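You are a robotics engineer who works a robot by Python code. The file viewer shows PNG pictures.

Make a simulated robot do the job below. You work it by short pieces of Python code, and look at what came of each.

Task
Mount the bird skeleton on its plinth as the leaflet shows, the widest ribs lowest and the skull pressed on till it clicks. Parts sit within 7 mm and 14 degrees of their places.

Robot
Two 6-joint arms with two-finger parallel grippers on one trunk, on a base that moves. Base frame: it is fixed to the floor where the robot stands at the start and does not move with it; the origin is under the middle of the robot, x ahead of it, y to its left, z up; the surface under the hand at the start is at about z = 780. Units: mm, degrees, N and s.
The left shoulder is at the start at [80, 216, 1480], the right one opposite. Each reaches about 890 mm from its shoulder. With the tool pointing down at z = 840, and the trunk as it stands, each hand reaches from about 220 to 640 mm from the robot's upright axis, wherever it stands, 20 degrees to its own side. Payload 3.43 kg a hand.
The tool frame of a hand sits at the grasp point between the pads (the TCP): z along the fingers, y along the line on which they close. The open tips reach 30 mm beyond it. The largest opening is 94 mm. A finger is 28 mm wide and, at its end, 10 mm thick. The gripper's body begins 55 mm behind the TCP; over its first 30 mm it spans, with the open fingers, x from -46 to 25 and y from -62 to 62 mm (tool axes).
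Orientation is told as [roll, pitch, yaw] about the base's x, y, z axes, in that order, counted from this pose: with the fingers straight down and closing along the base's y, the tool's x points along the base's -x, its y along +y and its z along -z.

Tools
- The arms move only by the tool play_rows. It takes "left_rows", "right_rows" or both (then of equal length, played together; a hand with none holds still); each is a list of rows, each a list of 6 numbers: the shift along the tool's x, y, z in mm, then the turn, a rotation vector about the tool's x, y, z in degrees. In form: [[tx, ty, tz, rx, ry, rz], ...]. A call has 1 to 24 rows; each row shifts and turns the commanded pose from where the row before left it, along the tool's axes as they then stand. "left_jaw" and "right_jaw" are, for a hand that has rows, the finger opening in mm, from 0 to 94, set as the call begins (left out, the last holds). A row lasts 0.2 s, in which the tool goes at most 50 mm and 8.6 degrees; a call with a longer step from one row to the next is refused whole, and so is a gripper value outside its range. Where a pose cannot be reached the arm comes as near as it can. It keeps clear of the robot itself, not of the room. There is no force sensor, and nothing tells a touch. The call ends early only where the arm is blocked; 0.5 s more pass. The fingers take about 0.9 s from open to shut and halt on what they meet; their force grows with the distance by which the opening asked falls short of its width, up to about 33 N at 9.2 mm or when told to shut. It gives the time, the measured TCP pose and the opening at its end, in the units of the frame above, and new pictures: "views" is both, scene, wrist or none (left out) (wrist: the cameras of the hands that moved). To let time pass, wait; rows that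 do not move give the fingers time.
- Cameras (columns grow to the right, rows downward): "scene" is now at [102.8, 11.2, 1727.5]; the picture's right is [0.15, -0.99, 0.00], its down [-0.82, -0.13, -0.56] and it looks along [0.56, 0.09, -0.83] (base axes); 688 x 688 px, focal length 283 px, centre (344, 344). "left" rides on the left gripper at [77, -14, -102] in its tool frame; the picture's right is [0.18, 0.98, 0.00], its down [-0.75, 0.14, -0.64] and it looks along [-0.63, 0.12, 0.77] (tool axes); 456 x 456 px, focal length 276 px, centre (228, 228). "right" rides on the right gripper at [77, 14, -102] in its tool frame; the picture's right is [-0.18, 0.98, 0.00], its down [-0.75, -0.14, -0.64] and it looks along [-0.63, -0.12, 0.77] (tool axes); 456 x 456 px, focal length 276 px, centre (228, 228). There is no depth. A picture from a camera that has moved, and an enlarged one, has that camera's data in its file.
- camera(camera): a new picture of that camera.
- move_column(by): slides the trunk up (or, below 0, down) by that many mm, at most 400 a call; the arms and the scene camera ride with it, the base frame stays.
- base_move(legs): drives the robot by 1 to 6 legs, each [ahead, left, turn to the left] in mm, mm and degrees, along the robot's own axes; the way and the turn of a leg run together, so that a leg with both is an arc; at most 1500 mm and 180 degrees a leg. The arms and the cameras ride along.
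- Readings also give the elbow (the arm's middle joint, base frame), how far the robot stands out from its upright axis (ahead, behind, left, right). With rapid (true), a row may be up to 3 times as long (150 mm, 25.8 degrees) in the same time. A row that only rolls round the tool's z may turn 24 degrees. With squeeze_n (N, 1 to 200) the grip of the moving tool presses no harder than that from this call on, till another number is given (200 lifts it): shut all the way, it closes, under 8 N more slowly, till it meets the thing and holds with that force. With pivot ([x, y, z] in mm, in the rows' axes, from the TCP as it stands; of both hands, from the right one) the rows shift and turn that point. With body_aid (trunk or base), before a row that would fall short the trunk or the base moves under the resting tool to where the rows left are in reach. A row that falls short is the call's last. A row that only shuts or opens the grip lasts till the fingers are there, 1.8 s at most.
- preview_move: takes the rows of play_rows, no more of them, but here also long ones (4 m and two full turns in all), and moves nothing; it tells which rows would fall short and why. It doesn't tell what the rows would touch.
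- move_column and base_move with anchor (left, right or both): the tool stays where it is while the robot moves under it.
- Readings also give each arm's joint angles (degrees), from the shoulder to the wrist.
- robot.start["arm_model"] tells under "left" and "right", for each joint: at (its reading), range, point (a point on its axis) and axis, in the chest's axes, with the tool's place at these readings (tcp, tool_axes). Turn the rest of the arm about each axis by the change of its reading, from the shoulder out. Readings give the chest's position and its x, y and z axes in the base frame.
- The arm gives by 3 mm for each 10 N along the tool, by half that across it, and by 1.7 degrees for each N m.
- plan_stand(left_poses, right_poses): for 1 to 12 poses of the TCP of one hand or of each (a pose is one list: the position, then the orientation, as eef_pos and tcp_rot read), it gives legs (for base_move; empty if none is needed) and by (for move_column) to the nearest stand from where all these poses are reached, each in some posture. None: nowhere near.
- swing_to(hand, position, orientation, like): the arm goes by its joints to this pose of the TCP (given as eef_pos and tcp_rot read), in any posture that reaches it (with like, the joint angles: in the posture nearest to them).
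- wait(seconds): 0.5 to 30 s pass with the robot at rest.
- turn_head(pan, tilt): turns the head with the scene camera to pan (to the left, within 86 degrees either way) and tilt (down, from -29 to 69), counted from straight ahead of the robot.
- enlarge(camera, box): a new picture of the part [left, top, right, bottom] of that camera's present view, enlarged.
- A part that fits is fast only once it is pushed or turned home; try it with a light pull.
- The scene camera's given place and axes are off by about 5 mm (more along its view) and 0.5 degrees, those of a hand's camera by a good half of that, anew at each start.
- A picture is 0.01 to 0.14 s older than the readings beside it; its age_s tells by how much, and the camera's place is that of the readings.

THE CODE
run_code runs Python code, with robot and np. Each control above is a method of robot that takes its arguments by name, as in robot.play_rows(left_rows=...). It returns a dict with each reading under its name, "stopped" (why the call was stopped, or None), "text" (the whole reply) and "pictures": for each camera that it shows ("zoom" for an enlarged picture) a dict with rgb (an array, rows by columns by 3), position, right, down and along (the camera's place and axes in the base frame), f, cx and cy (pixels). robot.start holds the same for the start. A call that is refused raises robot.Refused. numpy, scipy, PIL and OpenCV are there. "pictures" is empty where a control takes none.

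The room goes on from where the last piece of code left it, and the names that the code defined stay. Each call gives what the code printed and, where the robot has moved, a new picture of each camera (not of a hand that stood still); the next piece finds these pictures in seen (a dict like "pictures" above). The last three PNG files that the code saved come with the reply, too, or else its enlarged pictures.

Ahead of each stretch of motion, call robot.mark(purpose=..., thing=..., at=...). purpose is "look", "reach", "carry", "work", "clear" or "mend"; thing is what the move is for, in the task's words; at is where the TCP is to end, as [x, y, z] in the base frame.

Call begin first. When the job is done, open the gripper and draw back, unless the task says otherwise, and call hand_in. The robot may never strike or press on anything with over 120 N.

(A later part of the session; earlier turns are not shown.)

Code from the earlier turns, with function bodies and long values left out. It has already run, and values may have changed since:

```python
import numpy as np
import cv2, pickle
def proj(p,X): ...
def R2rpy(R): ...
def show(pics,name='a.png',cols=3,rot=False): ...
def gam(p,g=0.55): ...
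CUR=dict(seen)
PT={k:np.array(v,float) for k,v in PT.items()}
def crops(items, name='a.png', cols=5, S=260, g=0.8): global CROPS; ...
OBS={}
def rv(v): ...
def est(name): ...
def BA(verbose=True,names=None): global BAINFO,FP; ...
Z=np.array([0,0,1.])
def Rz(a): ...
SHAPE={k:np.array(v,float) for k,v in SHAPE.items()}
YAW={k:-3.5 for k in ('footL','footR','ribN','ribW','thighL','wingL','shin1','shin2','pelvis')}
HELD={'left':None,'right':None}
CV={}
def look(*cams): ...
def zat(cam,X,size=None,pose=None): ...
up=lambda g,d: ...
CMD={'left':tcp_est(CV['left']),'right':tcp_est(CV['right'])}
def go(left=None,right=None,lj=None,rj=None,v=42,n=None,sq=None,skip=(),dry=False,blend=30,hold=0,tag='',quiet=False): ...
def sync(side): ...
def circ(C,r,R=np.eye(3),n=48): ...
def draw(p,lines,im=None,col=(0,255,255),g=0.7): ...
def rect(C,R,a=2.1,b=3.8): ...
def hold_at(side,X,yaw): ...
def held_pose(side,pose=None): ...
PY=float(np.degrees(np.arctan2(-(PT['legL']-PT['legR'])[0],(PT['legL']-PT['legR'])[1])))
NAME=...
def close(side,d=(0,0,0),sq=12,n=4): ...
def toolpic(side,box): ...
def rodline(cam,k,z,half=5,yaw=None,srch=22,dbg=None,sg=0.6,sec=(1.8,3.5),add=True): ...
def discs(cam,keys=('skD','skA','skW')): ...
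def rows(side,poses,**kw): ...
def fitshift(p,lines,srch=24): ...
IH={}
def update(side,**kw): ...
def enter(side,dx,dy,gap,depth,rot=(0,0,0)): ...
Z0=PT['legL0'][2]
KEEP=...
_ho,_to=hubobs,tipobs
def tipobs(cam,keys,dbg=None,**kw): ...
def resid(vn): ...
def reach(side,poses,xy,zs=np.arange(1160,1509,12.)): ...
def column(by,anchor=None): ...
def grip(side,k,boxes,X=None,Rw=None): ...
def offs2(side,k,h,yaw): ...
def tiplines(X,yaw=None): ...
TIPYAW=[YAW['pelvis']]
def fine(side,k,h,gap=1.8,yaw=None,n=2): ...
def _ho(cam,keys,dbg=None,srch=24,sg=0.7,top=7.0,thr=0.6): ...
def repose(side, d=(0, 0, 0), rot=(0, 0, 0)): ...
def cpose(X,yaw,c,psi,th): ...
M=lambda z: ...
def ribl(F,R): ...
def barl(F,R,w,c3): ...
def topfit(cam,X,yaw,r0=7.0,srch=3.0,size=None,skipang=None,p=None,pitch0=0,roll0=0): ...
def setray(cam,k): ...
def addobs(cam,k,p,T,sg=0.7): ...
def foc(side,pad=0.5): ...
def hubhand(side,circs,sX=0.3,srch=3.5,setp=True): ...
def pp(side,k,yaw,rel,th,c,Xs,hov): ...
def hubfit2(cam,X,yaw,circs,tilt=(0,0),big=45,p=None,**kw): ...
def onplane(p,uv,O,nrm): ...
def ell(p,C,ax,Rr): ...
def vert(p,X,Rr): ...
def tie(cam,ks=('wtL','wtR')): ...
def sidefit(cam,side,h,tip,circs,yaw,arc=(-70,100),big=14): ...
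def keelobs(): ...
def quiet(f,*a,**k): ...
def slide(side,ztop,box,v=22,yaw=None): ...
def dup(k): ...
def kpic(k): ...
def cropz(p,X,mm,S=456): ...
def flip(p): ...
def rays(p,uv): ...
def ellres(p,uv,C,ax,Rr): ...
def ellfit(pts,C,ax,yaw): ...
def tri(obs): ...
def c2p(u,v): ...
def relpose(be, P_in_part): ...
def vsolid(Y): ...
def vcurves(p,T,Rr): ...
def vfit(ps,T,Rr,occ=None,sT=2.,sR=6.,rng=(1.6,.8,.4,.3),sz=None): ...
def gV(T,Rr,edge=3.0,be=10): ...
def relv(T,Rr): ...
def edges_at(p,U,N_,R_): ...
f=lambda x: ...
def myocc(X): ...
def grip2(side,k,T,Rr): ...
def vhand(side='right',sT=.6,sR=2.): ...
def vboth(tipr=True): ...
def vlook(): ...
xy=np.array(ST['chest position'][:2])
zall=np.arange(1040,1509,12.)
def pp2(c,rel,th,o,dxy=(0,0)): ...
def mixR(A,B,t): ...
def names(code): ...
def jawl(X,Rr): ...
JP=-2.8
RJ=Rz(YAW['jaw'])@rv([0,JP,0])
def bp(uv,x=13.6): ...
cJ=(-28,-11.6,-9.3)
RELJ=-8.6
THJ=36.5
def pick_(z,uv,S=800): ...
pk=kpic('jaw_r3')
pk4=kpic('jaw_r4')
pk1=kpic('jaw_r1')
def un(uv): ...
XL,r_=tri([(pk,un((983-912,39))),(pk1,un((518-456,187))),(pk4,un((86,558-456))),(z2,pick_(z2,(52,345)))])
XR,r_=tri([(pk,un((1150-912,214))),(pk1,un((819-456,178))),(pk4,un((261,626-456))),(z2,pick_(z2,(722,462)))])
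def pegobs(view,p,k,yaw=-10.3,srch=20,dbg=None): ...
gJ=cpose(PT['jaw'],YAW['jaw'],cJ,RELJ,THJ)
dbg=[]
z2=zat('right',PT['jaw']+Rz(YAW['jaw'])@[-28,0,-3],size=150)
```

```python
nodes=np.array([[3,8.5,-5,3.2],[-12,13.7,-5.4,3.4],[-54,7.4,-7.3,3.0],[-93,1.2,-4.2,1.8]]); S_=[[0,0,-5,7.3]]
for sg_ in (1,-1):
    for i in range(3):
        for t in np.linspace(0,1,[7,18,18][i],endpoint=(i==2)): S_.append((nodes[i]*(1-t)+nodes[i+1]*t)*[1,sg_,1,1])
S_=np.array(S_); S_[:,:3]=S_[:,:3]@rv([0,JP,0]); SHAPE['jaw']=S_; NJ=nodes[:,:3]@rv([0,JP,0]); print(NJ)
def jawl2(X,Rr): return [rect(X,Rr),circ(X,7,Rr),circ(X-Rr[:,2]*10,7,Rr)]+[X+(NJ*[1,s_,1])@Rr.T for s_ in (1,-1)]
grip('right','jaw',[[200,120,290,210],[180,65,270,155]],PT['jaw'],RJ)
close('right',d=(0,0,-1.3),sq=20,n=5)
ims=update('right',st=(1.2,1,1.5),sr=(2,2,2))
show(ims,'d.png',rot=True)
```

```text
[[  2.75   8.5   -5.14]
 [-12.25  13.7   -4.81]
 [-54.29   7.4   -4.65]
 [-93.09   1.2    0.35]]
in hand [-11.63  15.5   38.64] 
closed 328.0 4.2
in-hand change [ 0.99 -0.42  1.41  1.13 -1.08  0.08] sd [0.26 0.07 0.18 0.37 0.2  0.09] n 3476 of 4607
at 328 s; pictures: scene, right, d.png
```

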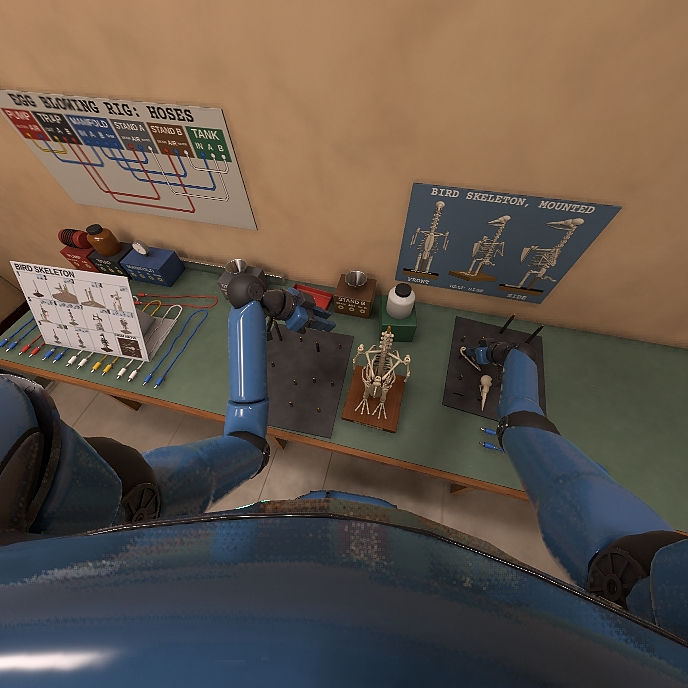

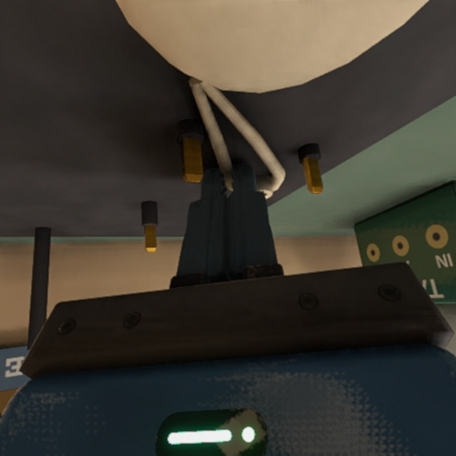

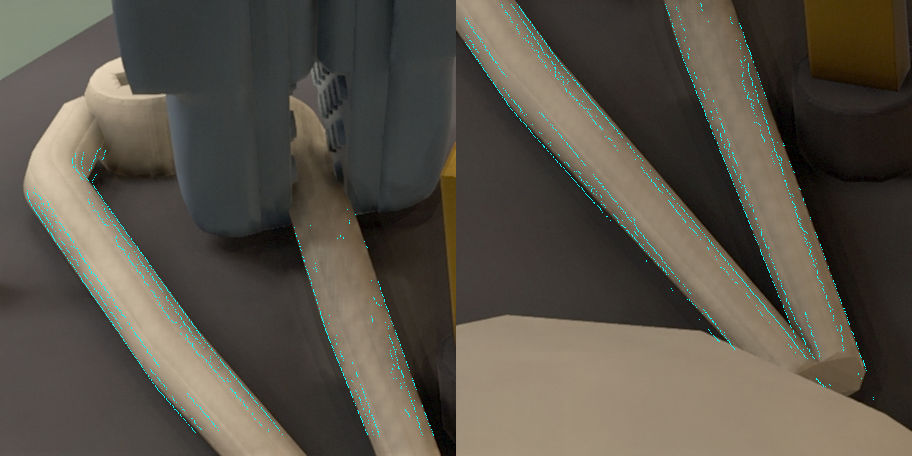

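```python
robot.mark(purpose='carry',thing=NAME['jaw'],at=cpose(M(Z0+310.5),PY,cJ,RELJ,THJ+JP)[0].round(1).tolist())
pre_pics=[toolpic('right',b_) for b_ in IH['right']['boxes']]
g0=CMD['right']; rows('right',[up(g0,z_) for z_ in (2,6,12,18)])
ims=update('right',st=(1.2,1,1.5),sr=(2,2,2))
now_pics=[toolpic('right',b_) for b_ in IH['right']['boxes']]
X,Rp=HELD['right'][1:]
show([draw(p,jawl2(X,Rp)) for p in pre_pics+now_pics],'d.png',cols=2,rot=True)
```

```text
right t 329.2 read-cmd [ 0.22 -0.17 -1.45] [-0.12  0.08  0.04] open 4.2  
in-hand change [ 0.51  0.06  2.14  0.19 -0.05 -0.02] sd [0.22 0.05 0.11 0.34 0.13 0.07] n 3891 of 4607
at 329 s; pictures: scene, right, d.png
```

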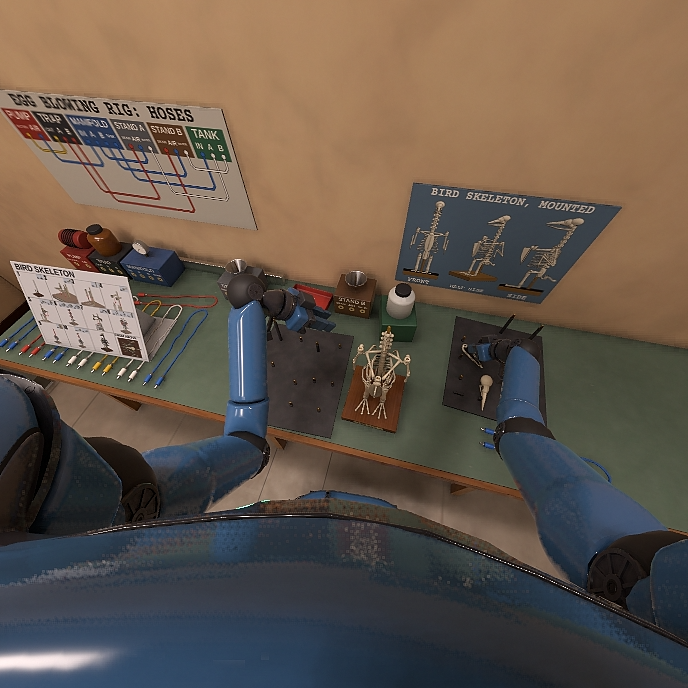

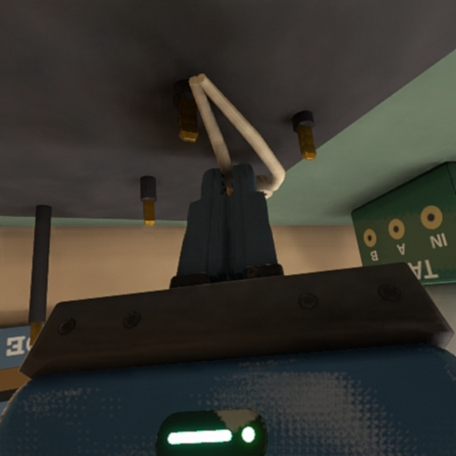

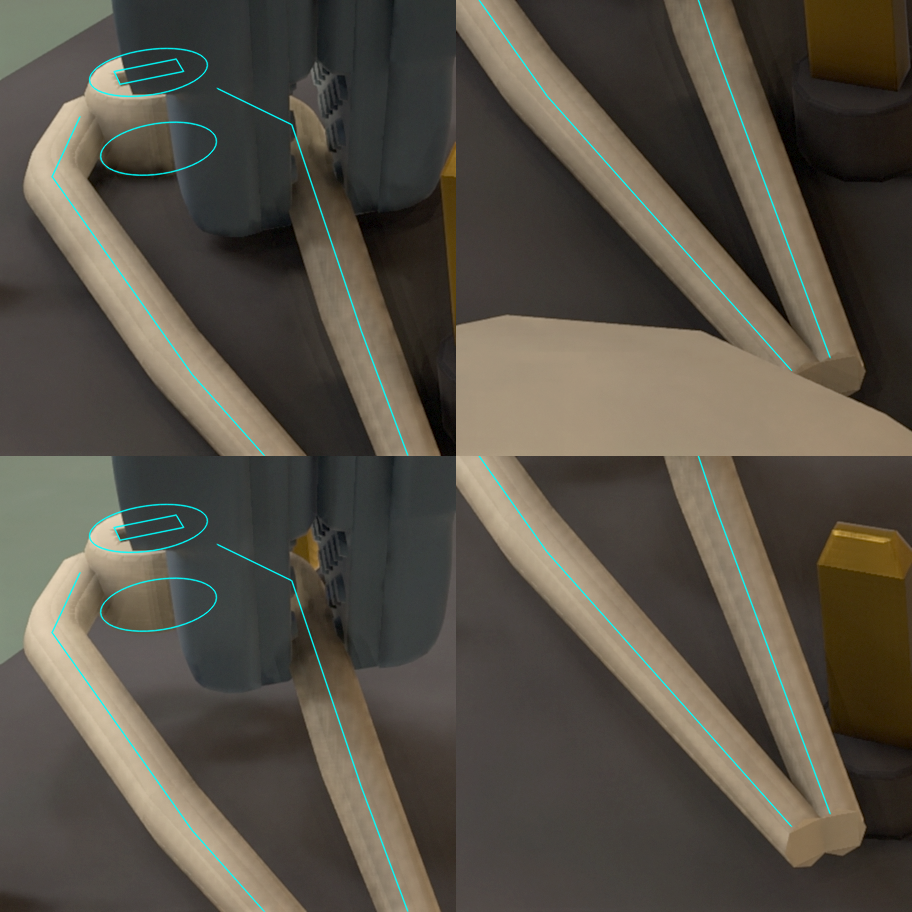

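```python
def rerec(side,boxes):
    k,hp,hR=HELD[side]; P_,R_=CMD[side]; grip(side,k,boxes,P_+R_@hp,R_@hR)
rerec('right',[[200,120,290,210],[180,65,270,155]])
hovJ=hold_at('right',PT['main']+Z*(10+8),PY)
print(reach('right',[hovJ,up(hovJ,12),hold_at('right',M(Z0+309.5),PY)],xy,zall),R2rpy(hovJ[1]))
column(100)
W=[(np.array([740,-110,1085.]),mixR(CMD['right'][1],hovJ[1],.3),70),(hovJ[0]+[15,-70,14],mixR(CMD['right'][1],hovJ[1],.9),45),hovJ]
go(right=W,skip=('main',),dry=True)
```

```text
in hand [-13.24  15.61  37.14] 
1496-1508(4) [ -0.84 -33.92 -15.27]
left read-cmd [-0.22  3.09 -2.45] [-0.01  0.23 -0.11]
right read-cmd [ 1.42 -0.37 -1.05] [-0.19  0.04 -0.02]
t 330.9 chest [127.3, 181.5, 1504.2] 
right joint margin 5.8 (array([ -37.,    9.,    0.,  124.,  -29., -109.,   37.]), 0.99) {}
rows 16 {'right': (482, array([13.9, 31.2, 32.9,  2.2,  0.3,  3. ]))} every row is in reach
at 331 s; pictures: scene, right, left, 2072_zoom.png, 2073_zoom.png
```

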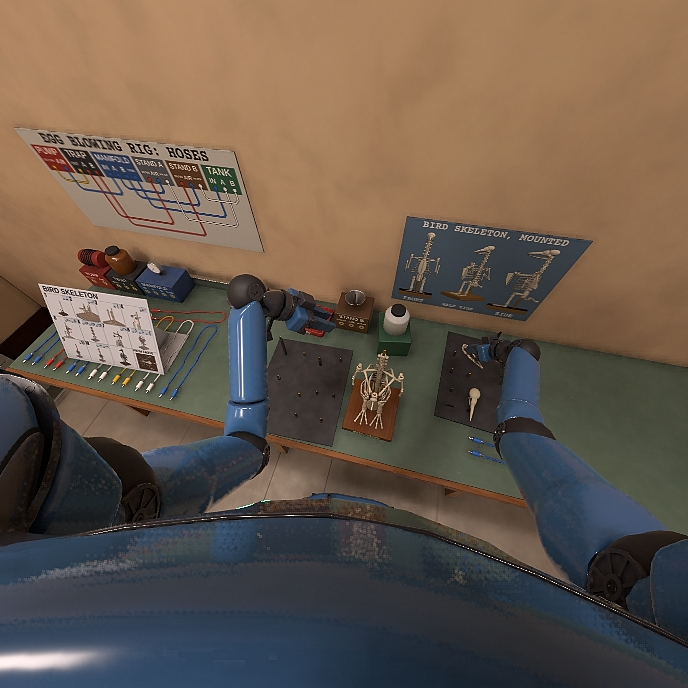

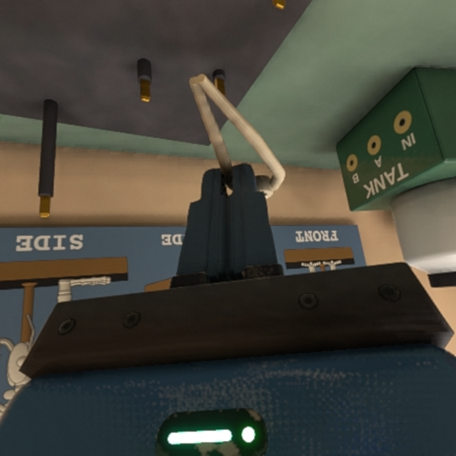

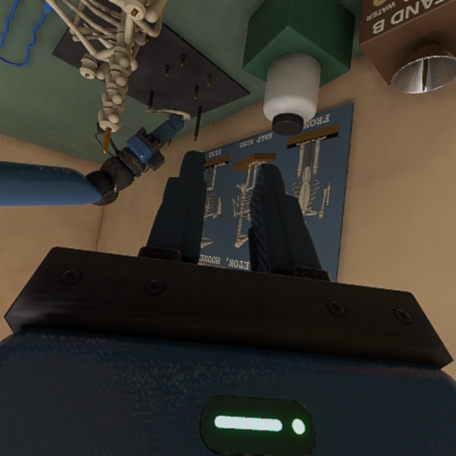

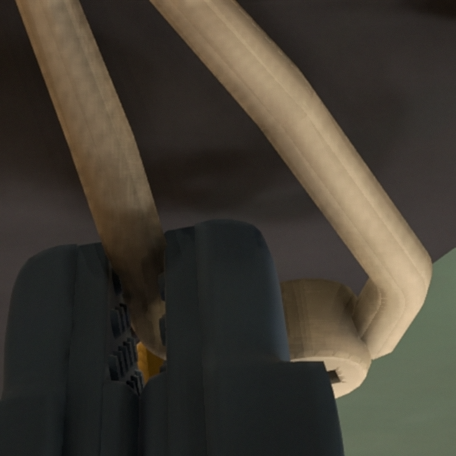

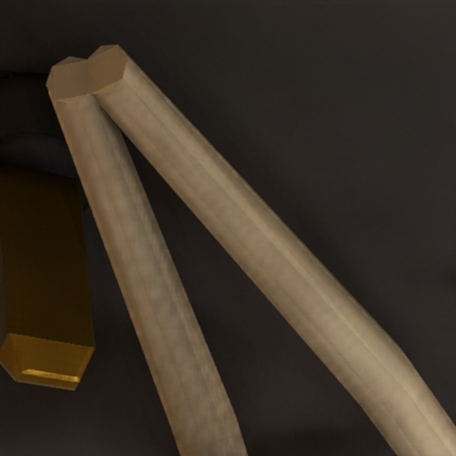

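```python
hovJ=hold_at('right',PT['main']+Z*(10+12),PY)
W=[(np.array([740,-110,1085.]),mixR(CMD['right'][1],hovJ[1],.3),70),(hovJ[0]+[15,-70,8],mixR(CMD['right'][1],hovJ[1],.9),45),hovJ]
go(right=W,skip=('main',),v=38)
look('right','left','scene'); dbg=[]
tipobs('right',['main'],dbg); rodline('right','main',1113,dbg=dbg,half=4)
tipobs('left',['main'],dbg); rodline('left','main',1115,dbg=dbg,half=4); tie('left'); discs('scene')
crops(dbg,'b.png',S=260)
ims=update('right',st=(.7,.7,.7),sr=(1.5,2,2))
show(ims,'c.png',rot=True)
zl=zat('left',PT['main']+Z*10,size=100); zr=zat('right',PT['main']+Z*0,size=130)
show([cv2.resize(gam(zl,.7),(700,700)),cv2.resize(gam(zr,.7),(700,700))],'d.png',rot=True)
```

```text
right joint margin 5.1 (array([ -37.,    9.,    0.,  125.,  -29., -110.,   37.]), 0.99) {}
right t 334.8 read-cmd [0.32 0.3  1.5 ] [-0.1   0.46  0.33] open 4.2 chest z 1504.2
coarse [-0.24 -1.29] 1.68
hubfit shift [-0.11  0.01  0.06] roll,pitch [2.21 0.58] sd [0.43 0.17] circles [(0, np.float64(6.45)), (np.float64(-3.01), np.float64(7.84)), (np.float64(-13.02), np.float64(7.85))]
discs ['skD', 'skA', 'skW']
in-hand change [ 0.5   0.09 -0.22 -0.56 -0.16  0.29] sd [0.22 0.04 0.11 0.32 0.11 0.06] n 4032 of 4331
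at 335 s; pictures: scene, right, b.png, c.png, d.png
```

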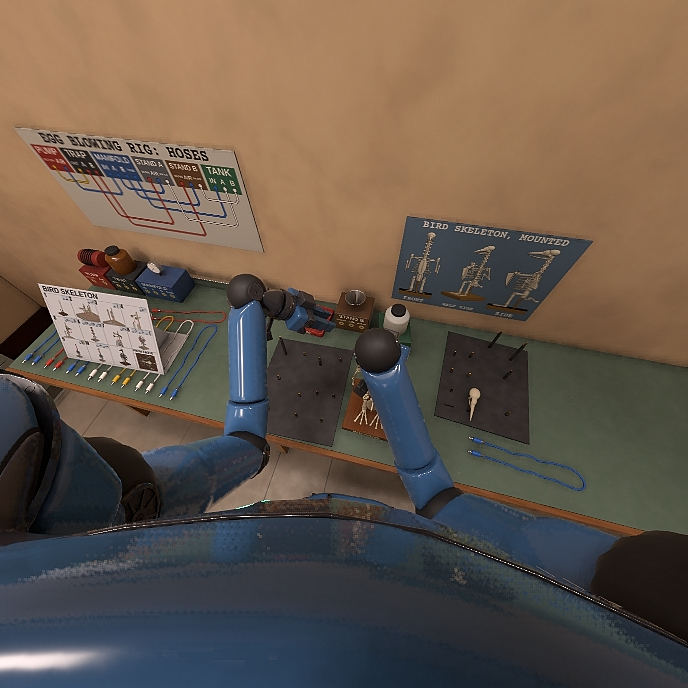

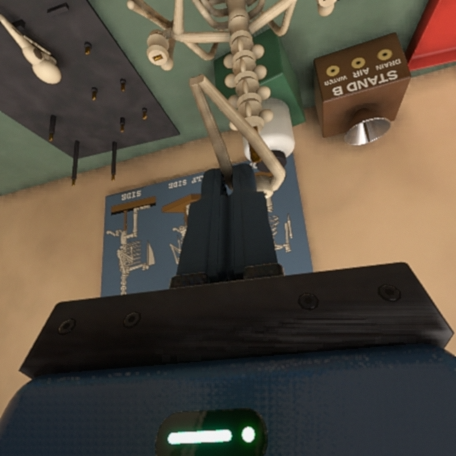

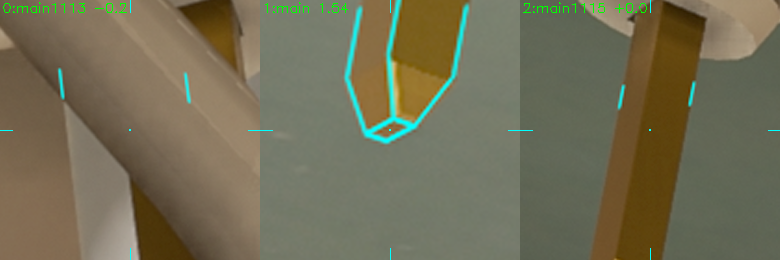

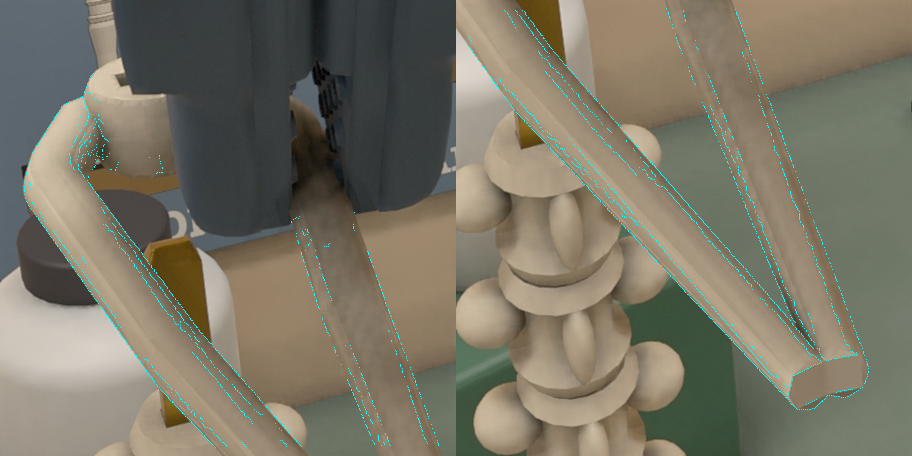

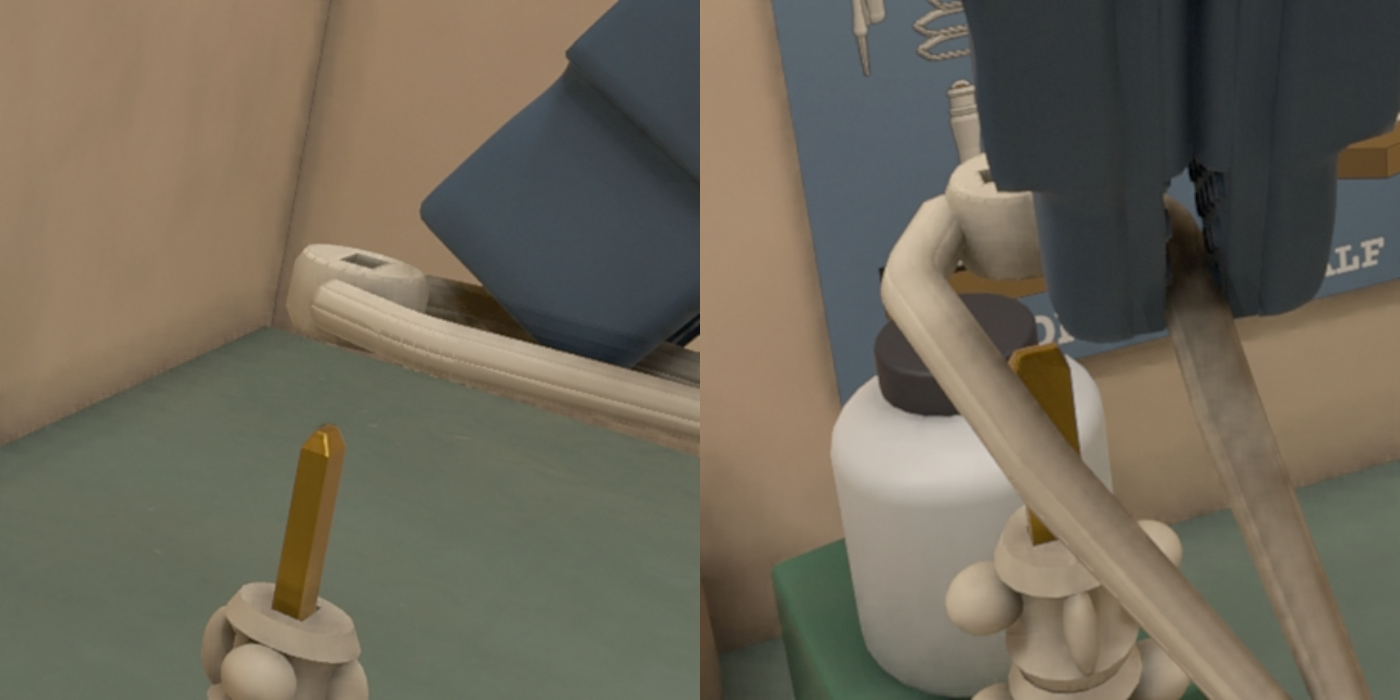

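```python
del OBS[CV['right'],f"main@{CV['right']}_1113"]; dbg=[]
_to('right',['main'],dbg); tie('right',('wtR',))
BA(False); sync('right'); print('offs',offs2('right','main',10,PY))
def jaw_left(dbg=None,apply=True):
    X,Rp=held_pose('right'); p=zat('left',X); L=[rect(X,Rp)]*2+[circ(X,7.05,Rp)]; s,sc=fitshift(p,L,26); u=proj(p,X)+s
    cr=est(CV['right'])[0]; rr=(X-cr)/np.linalg.norm(X-cr); J=np.array([proj(p,X+v_)-proj(p,X) for v_ in (rr,Z)]).T; ab=np.linalg.solve(J,s)
    print('left view: shift px',s,round(sc,2),'along right ray, z:',ab.round(2))
    q=dict(p); q['cx']+=s[0]; q['cy']+=s[1]
    x,o=topfit('left',X,PY,p=q,srch=1.5)
    if dbg is not None: q['rgb']=draw(q,L[1:],g=.8); dbg.append(('jaw',q,u,p['f']*11/np.linalg.norm(X-p['position'])))
    return ab,rr
ab,rr=jaw_left(dbg)
X,Rp=held_pose('right'); p=zat('right',X); dbg.append(('jawR',dict(p,rgb=draw(p,jawl2(X,Rp))),proj(p,X-Z*4),120))
crops(dbg,'b.png',S=400)
```

```text
coarse [-1.18 -0.49] 1.51
hubfit shift [-0.2   0.05  0.05] roll,pitch [2.09 0.73] sd [0.19 0.27] circles [(0, np.float64(6.46)), (np.float64(-3.0), np.float64(7.86)), (np.float64(-13.0), np.float64(7.86))]
rms [0.8, 0.89, 0.49, 0.63, 0.8, 0.37] bad [(('l117', 'wtR'), [-2.8, -0.0]), (('l118', 'wtR'), [-2.7, -1.9]), (('l119', 'wtR'), [-2.7, -0.9]), (('l157', 'wtL'), [-3.3, -1.5]), (('l157', 'wtR'), [3.2, 1.7])]
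sync right [ 0.66 -0.14  1.17] [-0.2   0.43  0.33]
offs (array([ 0.89, -0.02, 12.61]), array([-0.8 ,  0.24,  0.62]))
left view: shift px [-10.4  -1.8] 1.51 along right ray, z: [-1.7  -0.45]
topfit shift [ 1.2 -0.5] r 7.08 roll,pitch [-1.5  0.3] sd [0.2  0.18]
at 335 s; pictures: b.png
```

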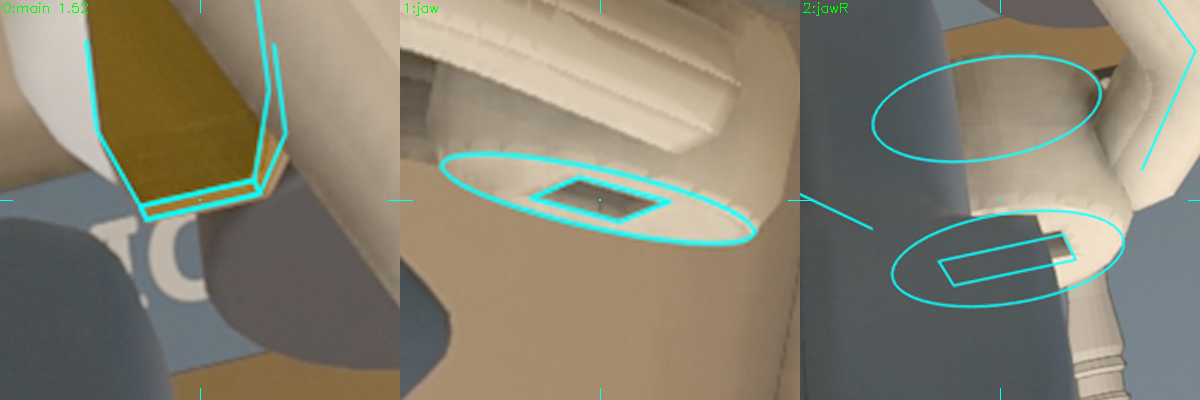

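```python
X,Rp=held_pose('right'); repose('right',d=Rp.T@(ab[0]*rr+ab[1]*Z*0.5)+[0,-0.25,0]); print(offs2('right','main',10,PY))
fine('right','main',10,gap=2.6,n=3)
look('right','left'); dbg=[]
tipobs('left',['main'],dbg); rodline('left','main',1115,dbg=dbg,half=4); tie('left'); tie('right',('wtR',)); rodline('right','main',1120,dbg=dbg,half=2.5)
crops(dbg,'c.png',S=260)
zl=zat('left',PT['main']+Z*4,size=76); zr=zat('right',PT['main']+Z*0,size=110)
show([cv2.resize(gam(zl,.7),(700,700)),cv2.resize(gam(zr,.7),(700,700))],'d.png',rot=True)
```

```text
(array([-1.19, -0.05, 13.27]), array([-0.25,  0.4 ,  0.33]))
right t 335.7 read-cmd [ 0.26  0.57 -0.83] [-0.04  0.03 -0.26] open 4.2  
coarse [-0.56  0.39] 1.69
hubfit shift [-0.09  0.02  0.01] roll,pitch [2.15 0.57] sd [0.43 0.17] circles [(0, np.float64(6.45)), (np.float64(-3.01), np.float64(7.84)), (np.float64(-13.0), np.float64(7.85))]
coarse [-0.06 -1.78] 1.49
hubfit shift [-0.01  0.03  0.1 ] roll,pitch [1.88 0.36] sd [0.19 0.26] circles [(0, np.float64(6.44)), (np.float64(-3.0), np.float64(7.82)), (np.float64(-13.0), np.float64(7.83))]
at 336 s; pictures: scene, right, c.png, d.png
```

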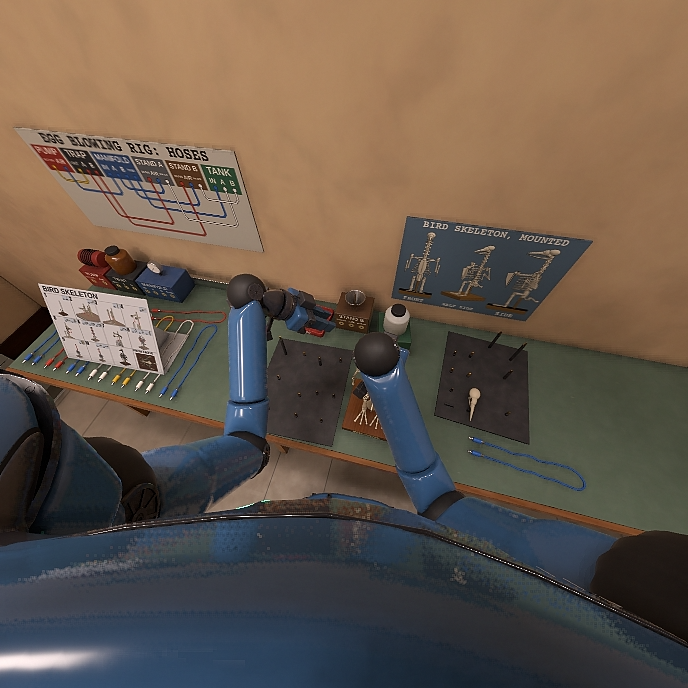

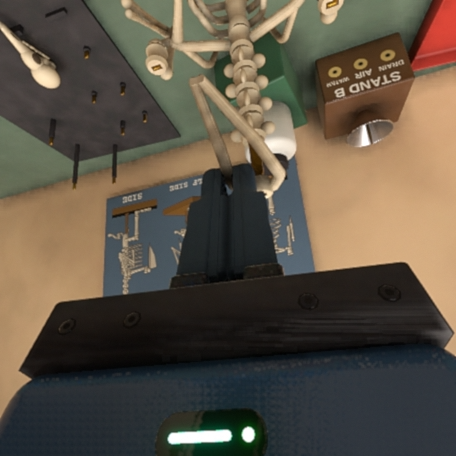

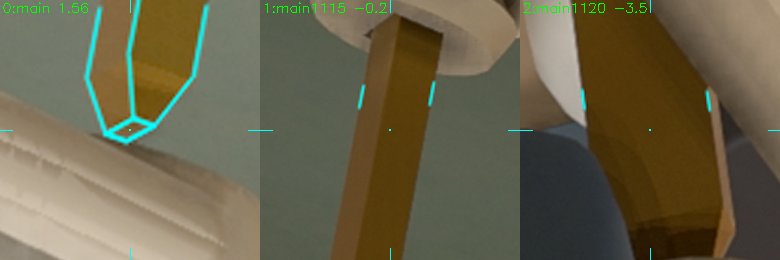

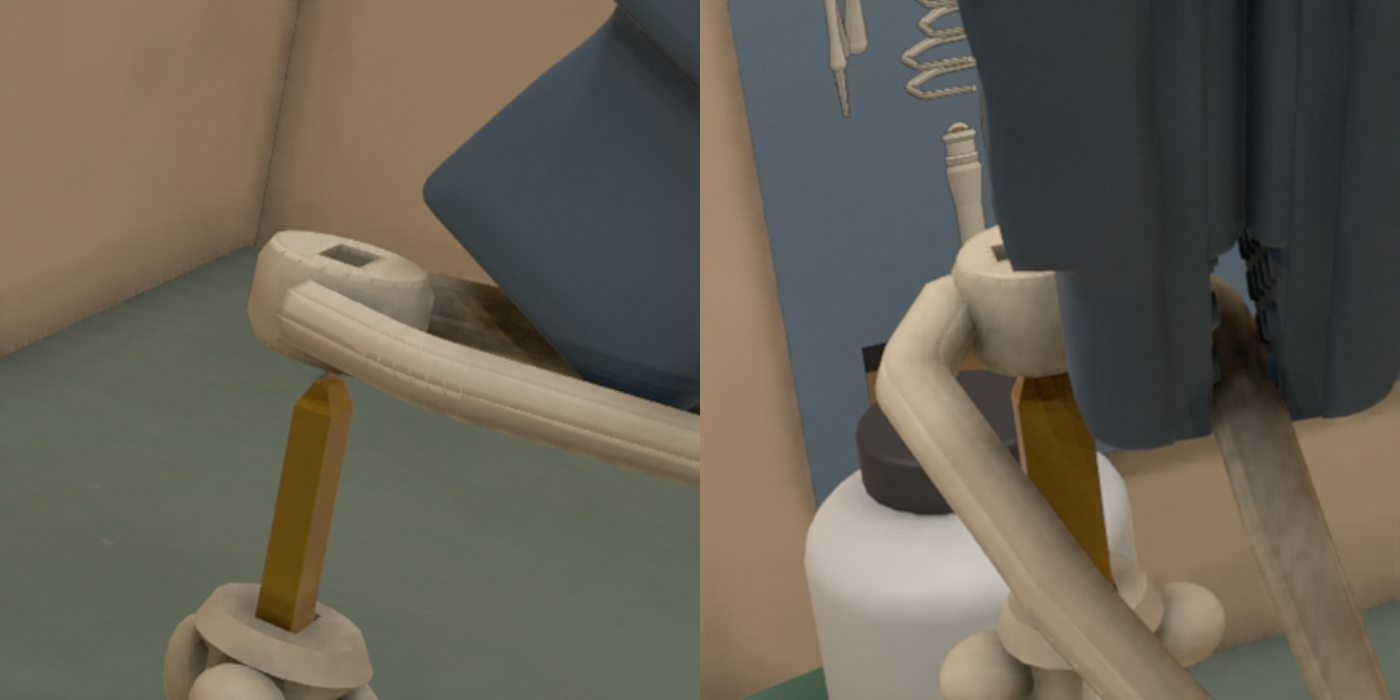

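```python
del OBS[CV['right'],f"main@{CV['right']}_1120"]; dbg=[]
rodline('right','main',1122,dbg=dbg,half=2.5,sec=(1.7,3.4))
BA(False); sync('right'); print('offs',offs2('right','main',10,PY))
ab,rr=jaw_left(dbg)
X,Rp=held_pose('right'); p=zat('right',X-Z*8); L=jawl2(X,Rp)[:3]+[rect(X-Rp[:,2]*10,Rp)]
dbg.append(('jawR',dict(p,rgb=draw(p,tiplines(PT['main']),draw(p,L),(255,0,0))),proj(p,X-Z*9),140))
crops(dbg,'b.png',S=450)
```

```text
rms [0.8, 0.89, 0.5, 0.63, 0.8, 0.37] bad [(('l117', 'wtR'), [-3.2, -0.2]), (('l118', 'wtR'), [-3.1, -2.1]), (('l119', 'wtR'), [-3.1, -1.0]), (('l157', 'wtL'), [-3.2, -1.5]), (('l157', 'wtR'), [2.9, 1.5])]
sync right [ 0.32 -0.54 -0.51] [-0.09 -0.04 -0.2 ]
offs (array([ 0.45, -0.67,  2.09]), array([-0.08, -0.05, -0.2 ]))
left view: shift px [0.1 2.5] 1.58 along right ray, z: [0.09 0.4 ]
topfit shift [ 1.2 -0.6] r 7.15 roll,pitch [-1.15 -0.03] sd [0.18 0.17]
at 336 s; pictures: b.png
```

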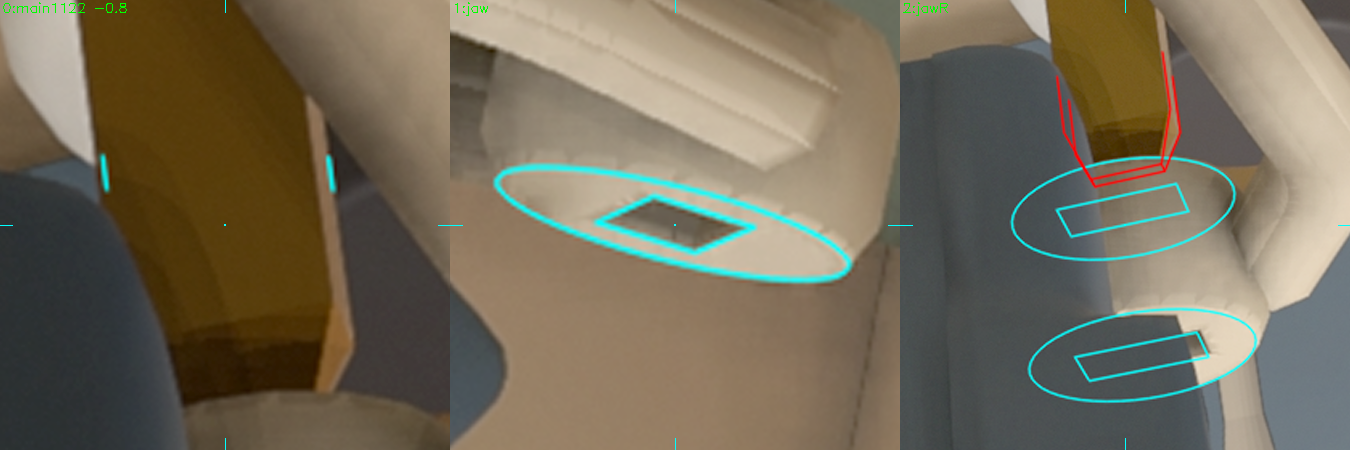

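```python
enter('right',-0.45,0.6,2.3,8)
look('right','left'); dbg=[]
rodline('left','main',1112,dbg=dbg,half=3); tie('left'); tie('right',('wtR',))
BA(False); sync('right'); print('offs',offs2('right','main',10,PY))
ims=update('right',st=(.3,.7,.7),sr=(1.5,2,2)); ab,rr=jaw_left(dbg); print('offs',offs2('right','main',10,PY))
zl=zat('left',PT['main']-Z*4,size=76); zr=zat('right',PT['main']-Z*6,size=110)
show([cv2.resize(gam(zl,.7),(700,700)),cv2.resize(gam(zr,.7),(700,700))],'d.png',rot=True)
```

```text
right t 337.1 read-cmd [-0.69 -0.74  0.27] [ 0.05  0.07 -0.06] open 4.2  
coarse [-0.6   0.47] 1.68
hubfit shift [-0.09  0.02  0.01] roll,pitch [2.14 0.58] sd [0.43 0.17] circles [(0, np.float64(6.45)), (np.float64(-3.01), np.float64(7.84)), (np.float64(-13.0), np.float64(7.85))]
coarse [-0.02 -0.04] 1.52
hubfit shift [-0.04  0.05  0.02] roll,pitch [1.93 0.29] sd [0.19 0.27] circles [(0, np.float64(6.44)), (np.float64(-3.0), np.float64(7.83)), (np.float64(-13.0), np.float64(7.83))]
rms [0.8, 0.89, 0.5, 0.62, 0.8, 0.37] bad [(('l117', 'wtR'), [-3.5, -0.2]), (('l118', 'wtR'), [-3.4, -2.1]), (('l119', 'wtR'), [-3.4, -1.1]), (('l157', 'wtL'), [-3.2, -1.5]), (('l157', 'wtR'), [2.6, 1.5])]
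sync right [-0.51 -0.32 -0.28] [ 0.02 -0.03 -0.01]
offs (array([-0.46, -0.44, -8.46]), array([-0.05, -0.08, -0.21]))
in-hand change [ 0.31  0.07 -0.14 -0.34 -0.08  0.24] sd [0.19 0.04 0.1  0.3  0.1  0.06] n 4023 of 4331
left view: shift px [ 2.3 -0.1] 1.66 along right ray, z: [ 0.36 -0.01]
topfit shift [ 1.4 -0.9] r 7.08 roll,pitch [-2.39 -0.33] sd [0.21 0.2 ]
offs (array([-0.14, -0.43, -8.6 ]), array([-0.39, -0.15,  0.03]))
at 337 s; pictures: scene, right, d.png
```

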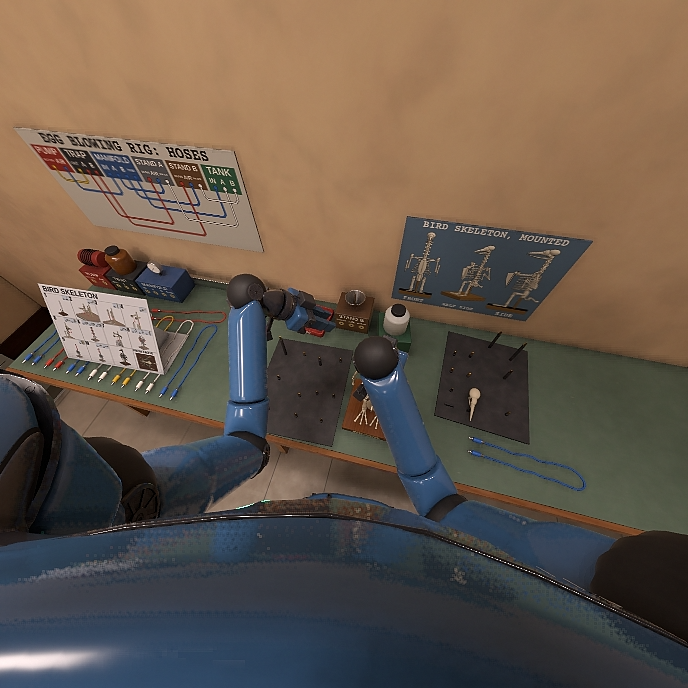

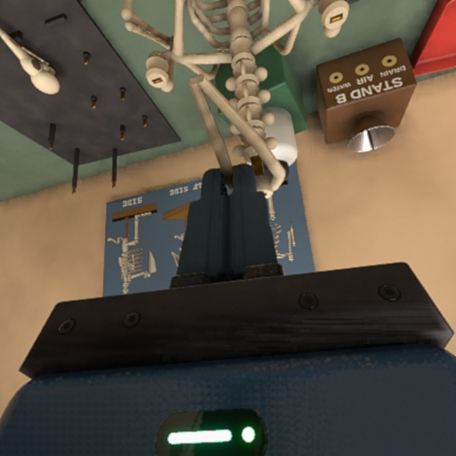

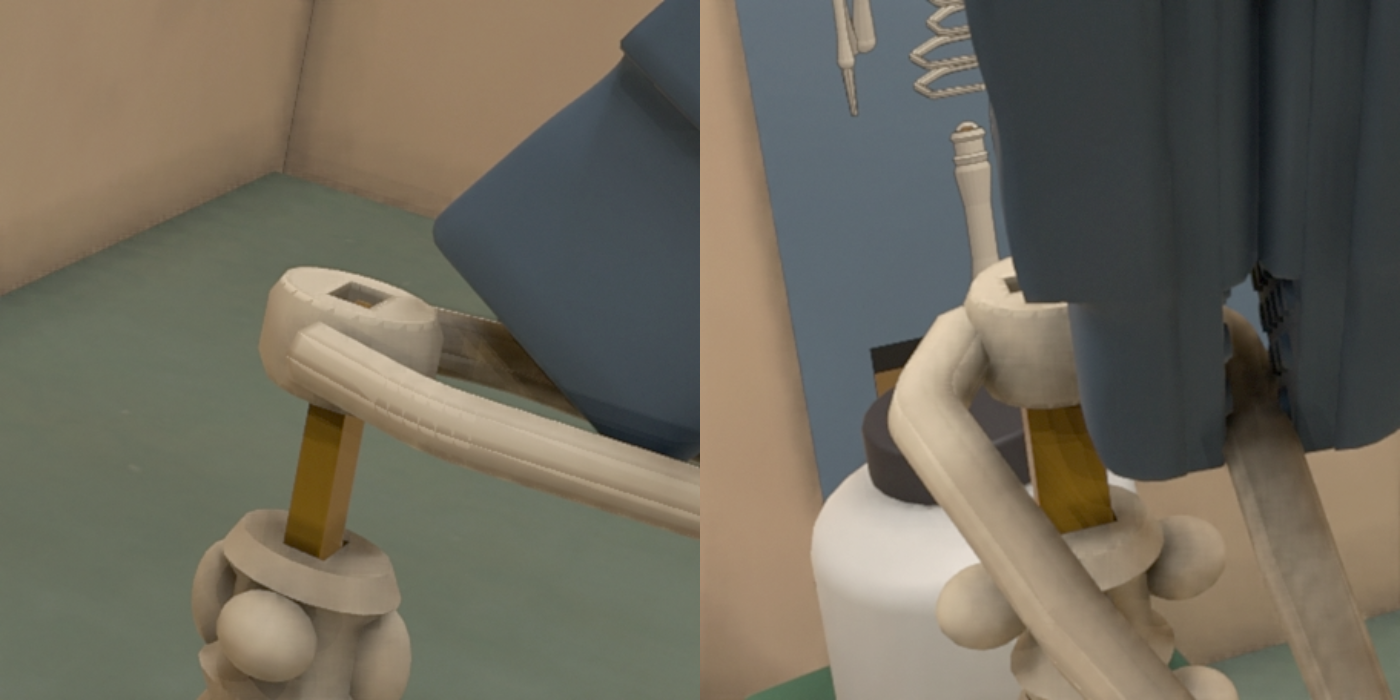

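```python
tg=hold_at('right',M(Z0+310.5-0.3),PY); g0=CMD['right']
rows('right',[(g0[0]+(tg[0]-g0[0])*t,mixR(g0[1],tg[1],t)) for t in (.2,.5,.78,.94,1)])
look('right','left'); dbg=[]
tipobs('left',['main'],dbg); tie('left'); tie('right',('wtR',))
BA(False); sync('right')
ims=update('right',st=(.3,.7,.7),sr=(1.5,2,2)); ab,rr=jaw_left(dbg); X,Rp=held_pose('right'); print('top above Z0',X[2]-Z0+ab[1]+ab[0]*rr[2],offs2('right','main',10,PY))
zl=zat('left',M(Z0+308),size=76); zr=zat('right',M(Z0+302),size=110)
show([cv2.resize(gam(zl,.7),(700,700)),cv2.resize(gam(zr,.7),(700,700))],'d.png',rot=True)
```

```text
right t 338.4 read-cmd [ 0.37 -0.8   0.43] [ 0.12 -0.04  0.11] open 4.2  
coarse [-0.67  0.47] 1.71
hubfit shift [-0.08 -0.    0.  ] roll,pitch [2.15 0.79] sd [0.43 0.17] circles [(0, np.float64(6.45)), (np.float64(-3.01), np.float64(7.85)), (np.float64(-13.01), np.float64(7.84))]
coarse [ 1.32 -1.36] 1.53
hubfit shift [-0.18  0.02  0.13] roll,pitch [2.01 0.58] sd [0.19 0.28] circles [(0, np.float64(6.45)), (np.float64(-3.0), np.float64(7.85)), (np.float64(-13.0), np.float64(7.85))]
rms [0.8, 0.89, 0.5, 0.62, 0.8, 0.37] bad [(('l117', 'wtR'), [-3.7, -0.3]), (('l118', 'wtR'), [-3.6, -2.2]), (('l119', 'wtR'), [-3.5, -1.1]), (('l157', 'wtL'), [-3.2, -1.5]), (('l157', 'wtR'), [2.5, 1.3])]
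sync right [-0.22 -0.02  0.74] [ 0.07 -0.14  0.14]
in-hand change [ 0.31  0.06 -0.13 -0.28 -0.08  0.22] sd [0.19 0.04 0.1  0.31 0.1  0.06] n 4027 of 4331
left view: shift px [3.2 0.4] 1.17 along right ray, z: [0.52 0.06]
topfit shift [ 0.4 -0.5] r 7.02 roll,pitch [ 1.03 -0.95] sd [0.15 0.18]
top above Z0 310.89222040647917 (array([ -0.16,   0.09, -24.36]), array([ 0.14, -0.14,  0.12]))
at 338 s; pictures: scene, right, d.png
```

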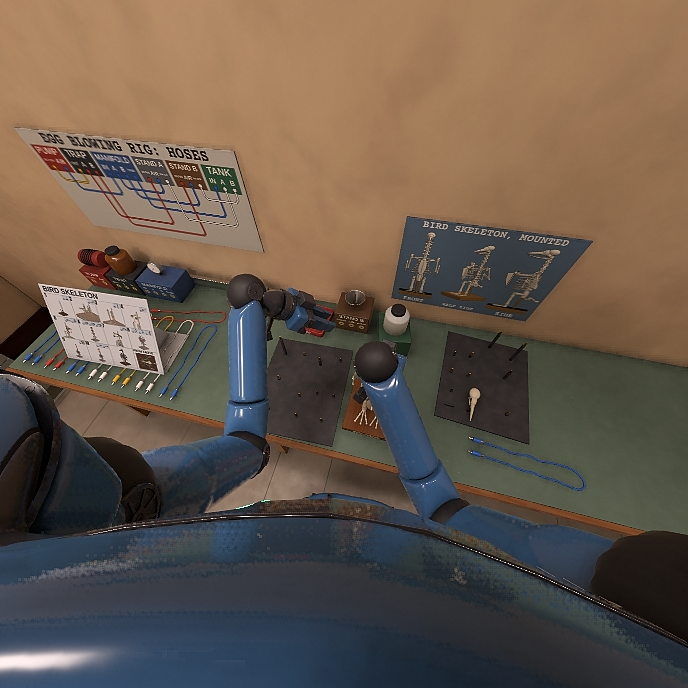

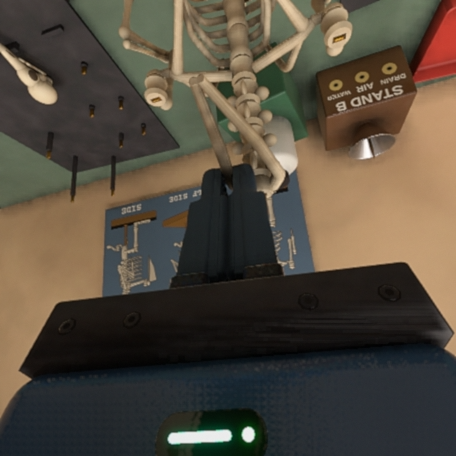

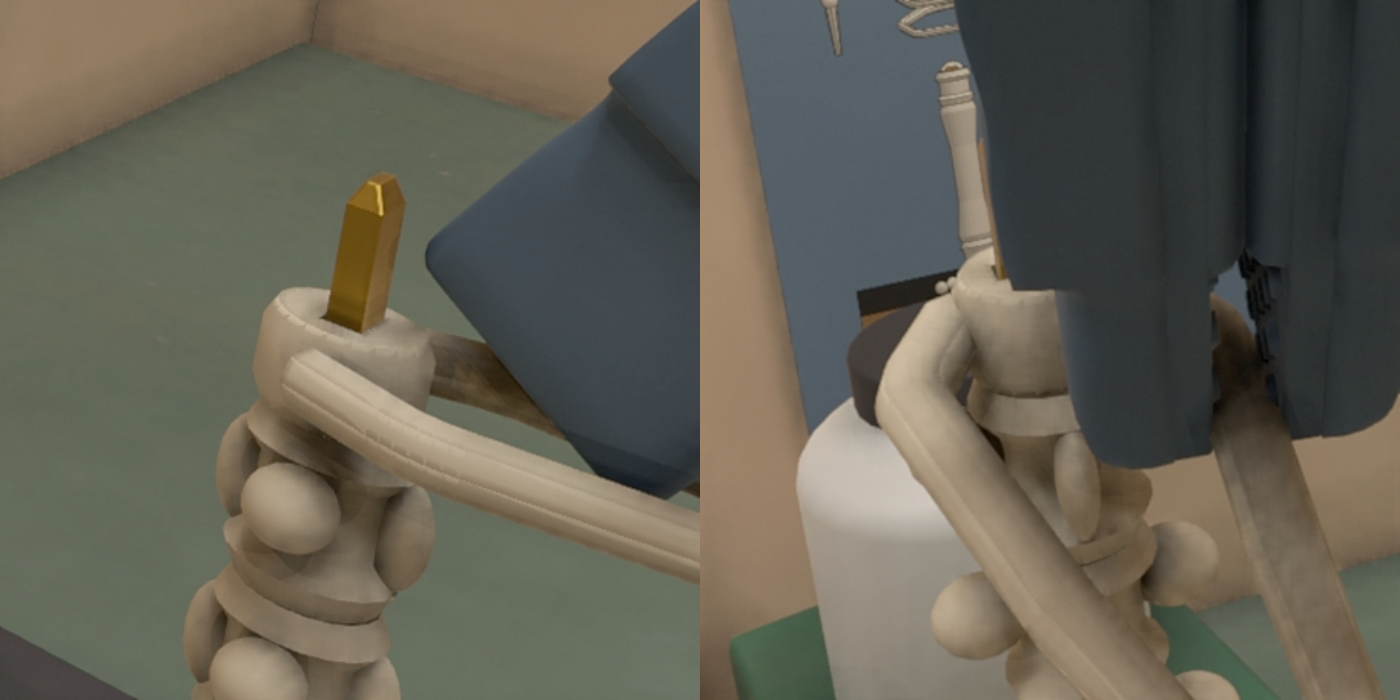

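```python
pa,pb,pc,pd=kpic('skhub_r4'),kpic('sk_r5'),kpic('sk_r3'),kpic('sk_l1')
Xb,r_=tri([(pa,un((231,284))),(pc,un((328,820-456))),(pd,un((1122-912,792-456)))]); print(Xb,r_)
Xb0=Xb.copy()
def skl(B,Rr,cam):
    d_=Rr.T@(cam-B); a0=np.arctan2(d_[1],d_[0]); a=a0+np.radians(np.arange(-90,91,5.))
    return [B+np.c_[r*np.cos(a),r*np.sin(a),0*a+z]@Rr.T for z,r in ((0,7),(3,8.4),(12,8.4),(15,7),(-6,5.45))]
ims=[]
for k in ['skhub_r4','sk_r5','sk_r3','sk_l1','sk_r2','sk_r2b','sk_r1','sk_r1b']:
    p=kpic(k); ims.append((k,dict(p,rgb=draw(p,skl(Xb,Rz(-10.3),p['position']))[:,:]),proj(p,Xb+Z*5),p['f']*20/np.linalg.norm(Xb-p['position']))); print(k,KEEP[k][0],(Rz(10.3)@(p['position']-Xb)).round(0))
crops(ims,'d.png',cols=4,S=400,g=1)
```

```text
[ 698.38 -194.32  792.49] [[-7.0, -4.3], [-0.2, 7.5], [-3.4, -2.7]]
skhub_r4 r137 [ -38. -183.   84.]
sk_r5 r138 [ -38. -182.   49.]
sk_r3 r134 [ -38. -183.  183.]
sk_l1 l123 [-228.  427.  404.]
sk_r2 r127 [-215.   30.   53.]
sk_r2b r127 [-215.   30.   53.]
sk_r1 r123 [-215.   28.   92.]
sk_r1b r123 [-215.   28.   92.]
at 338 s; pictures: d.png
```

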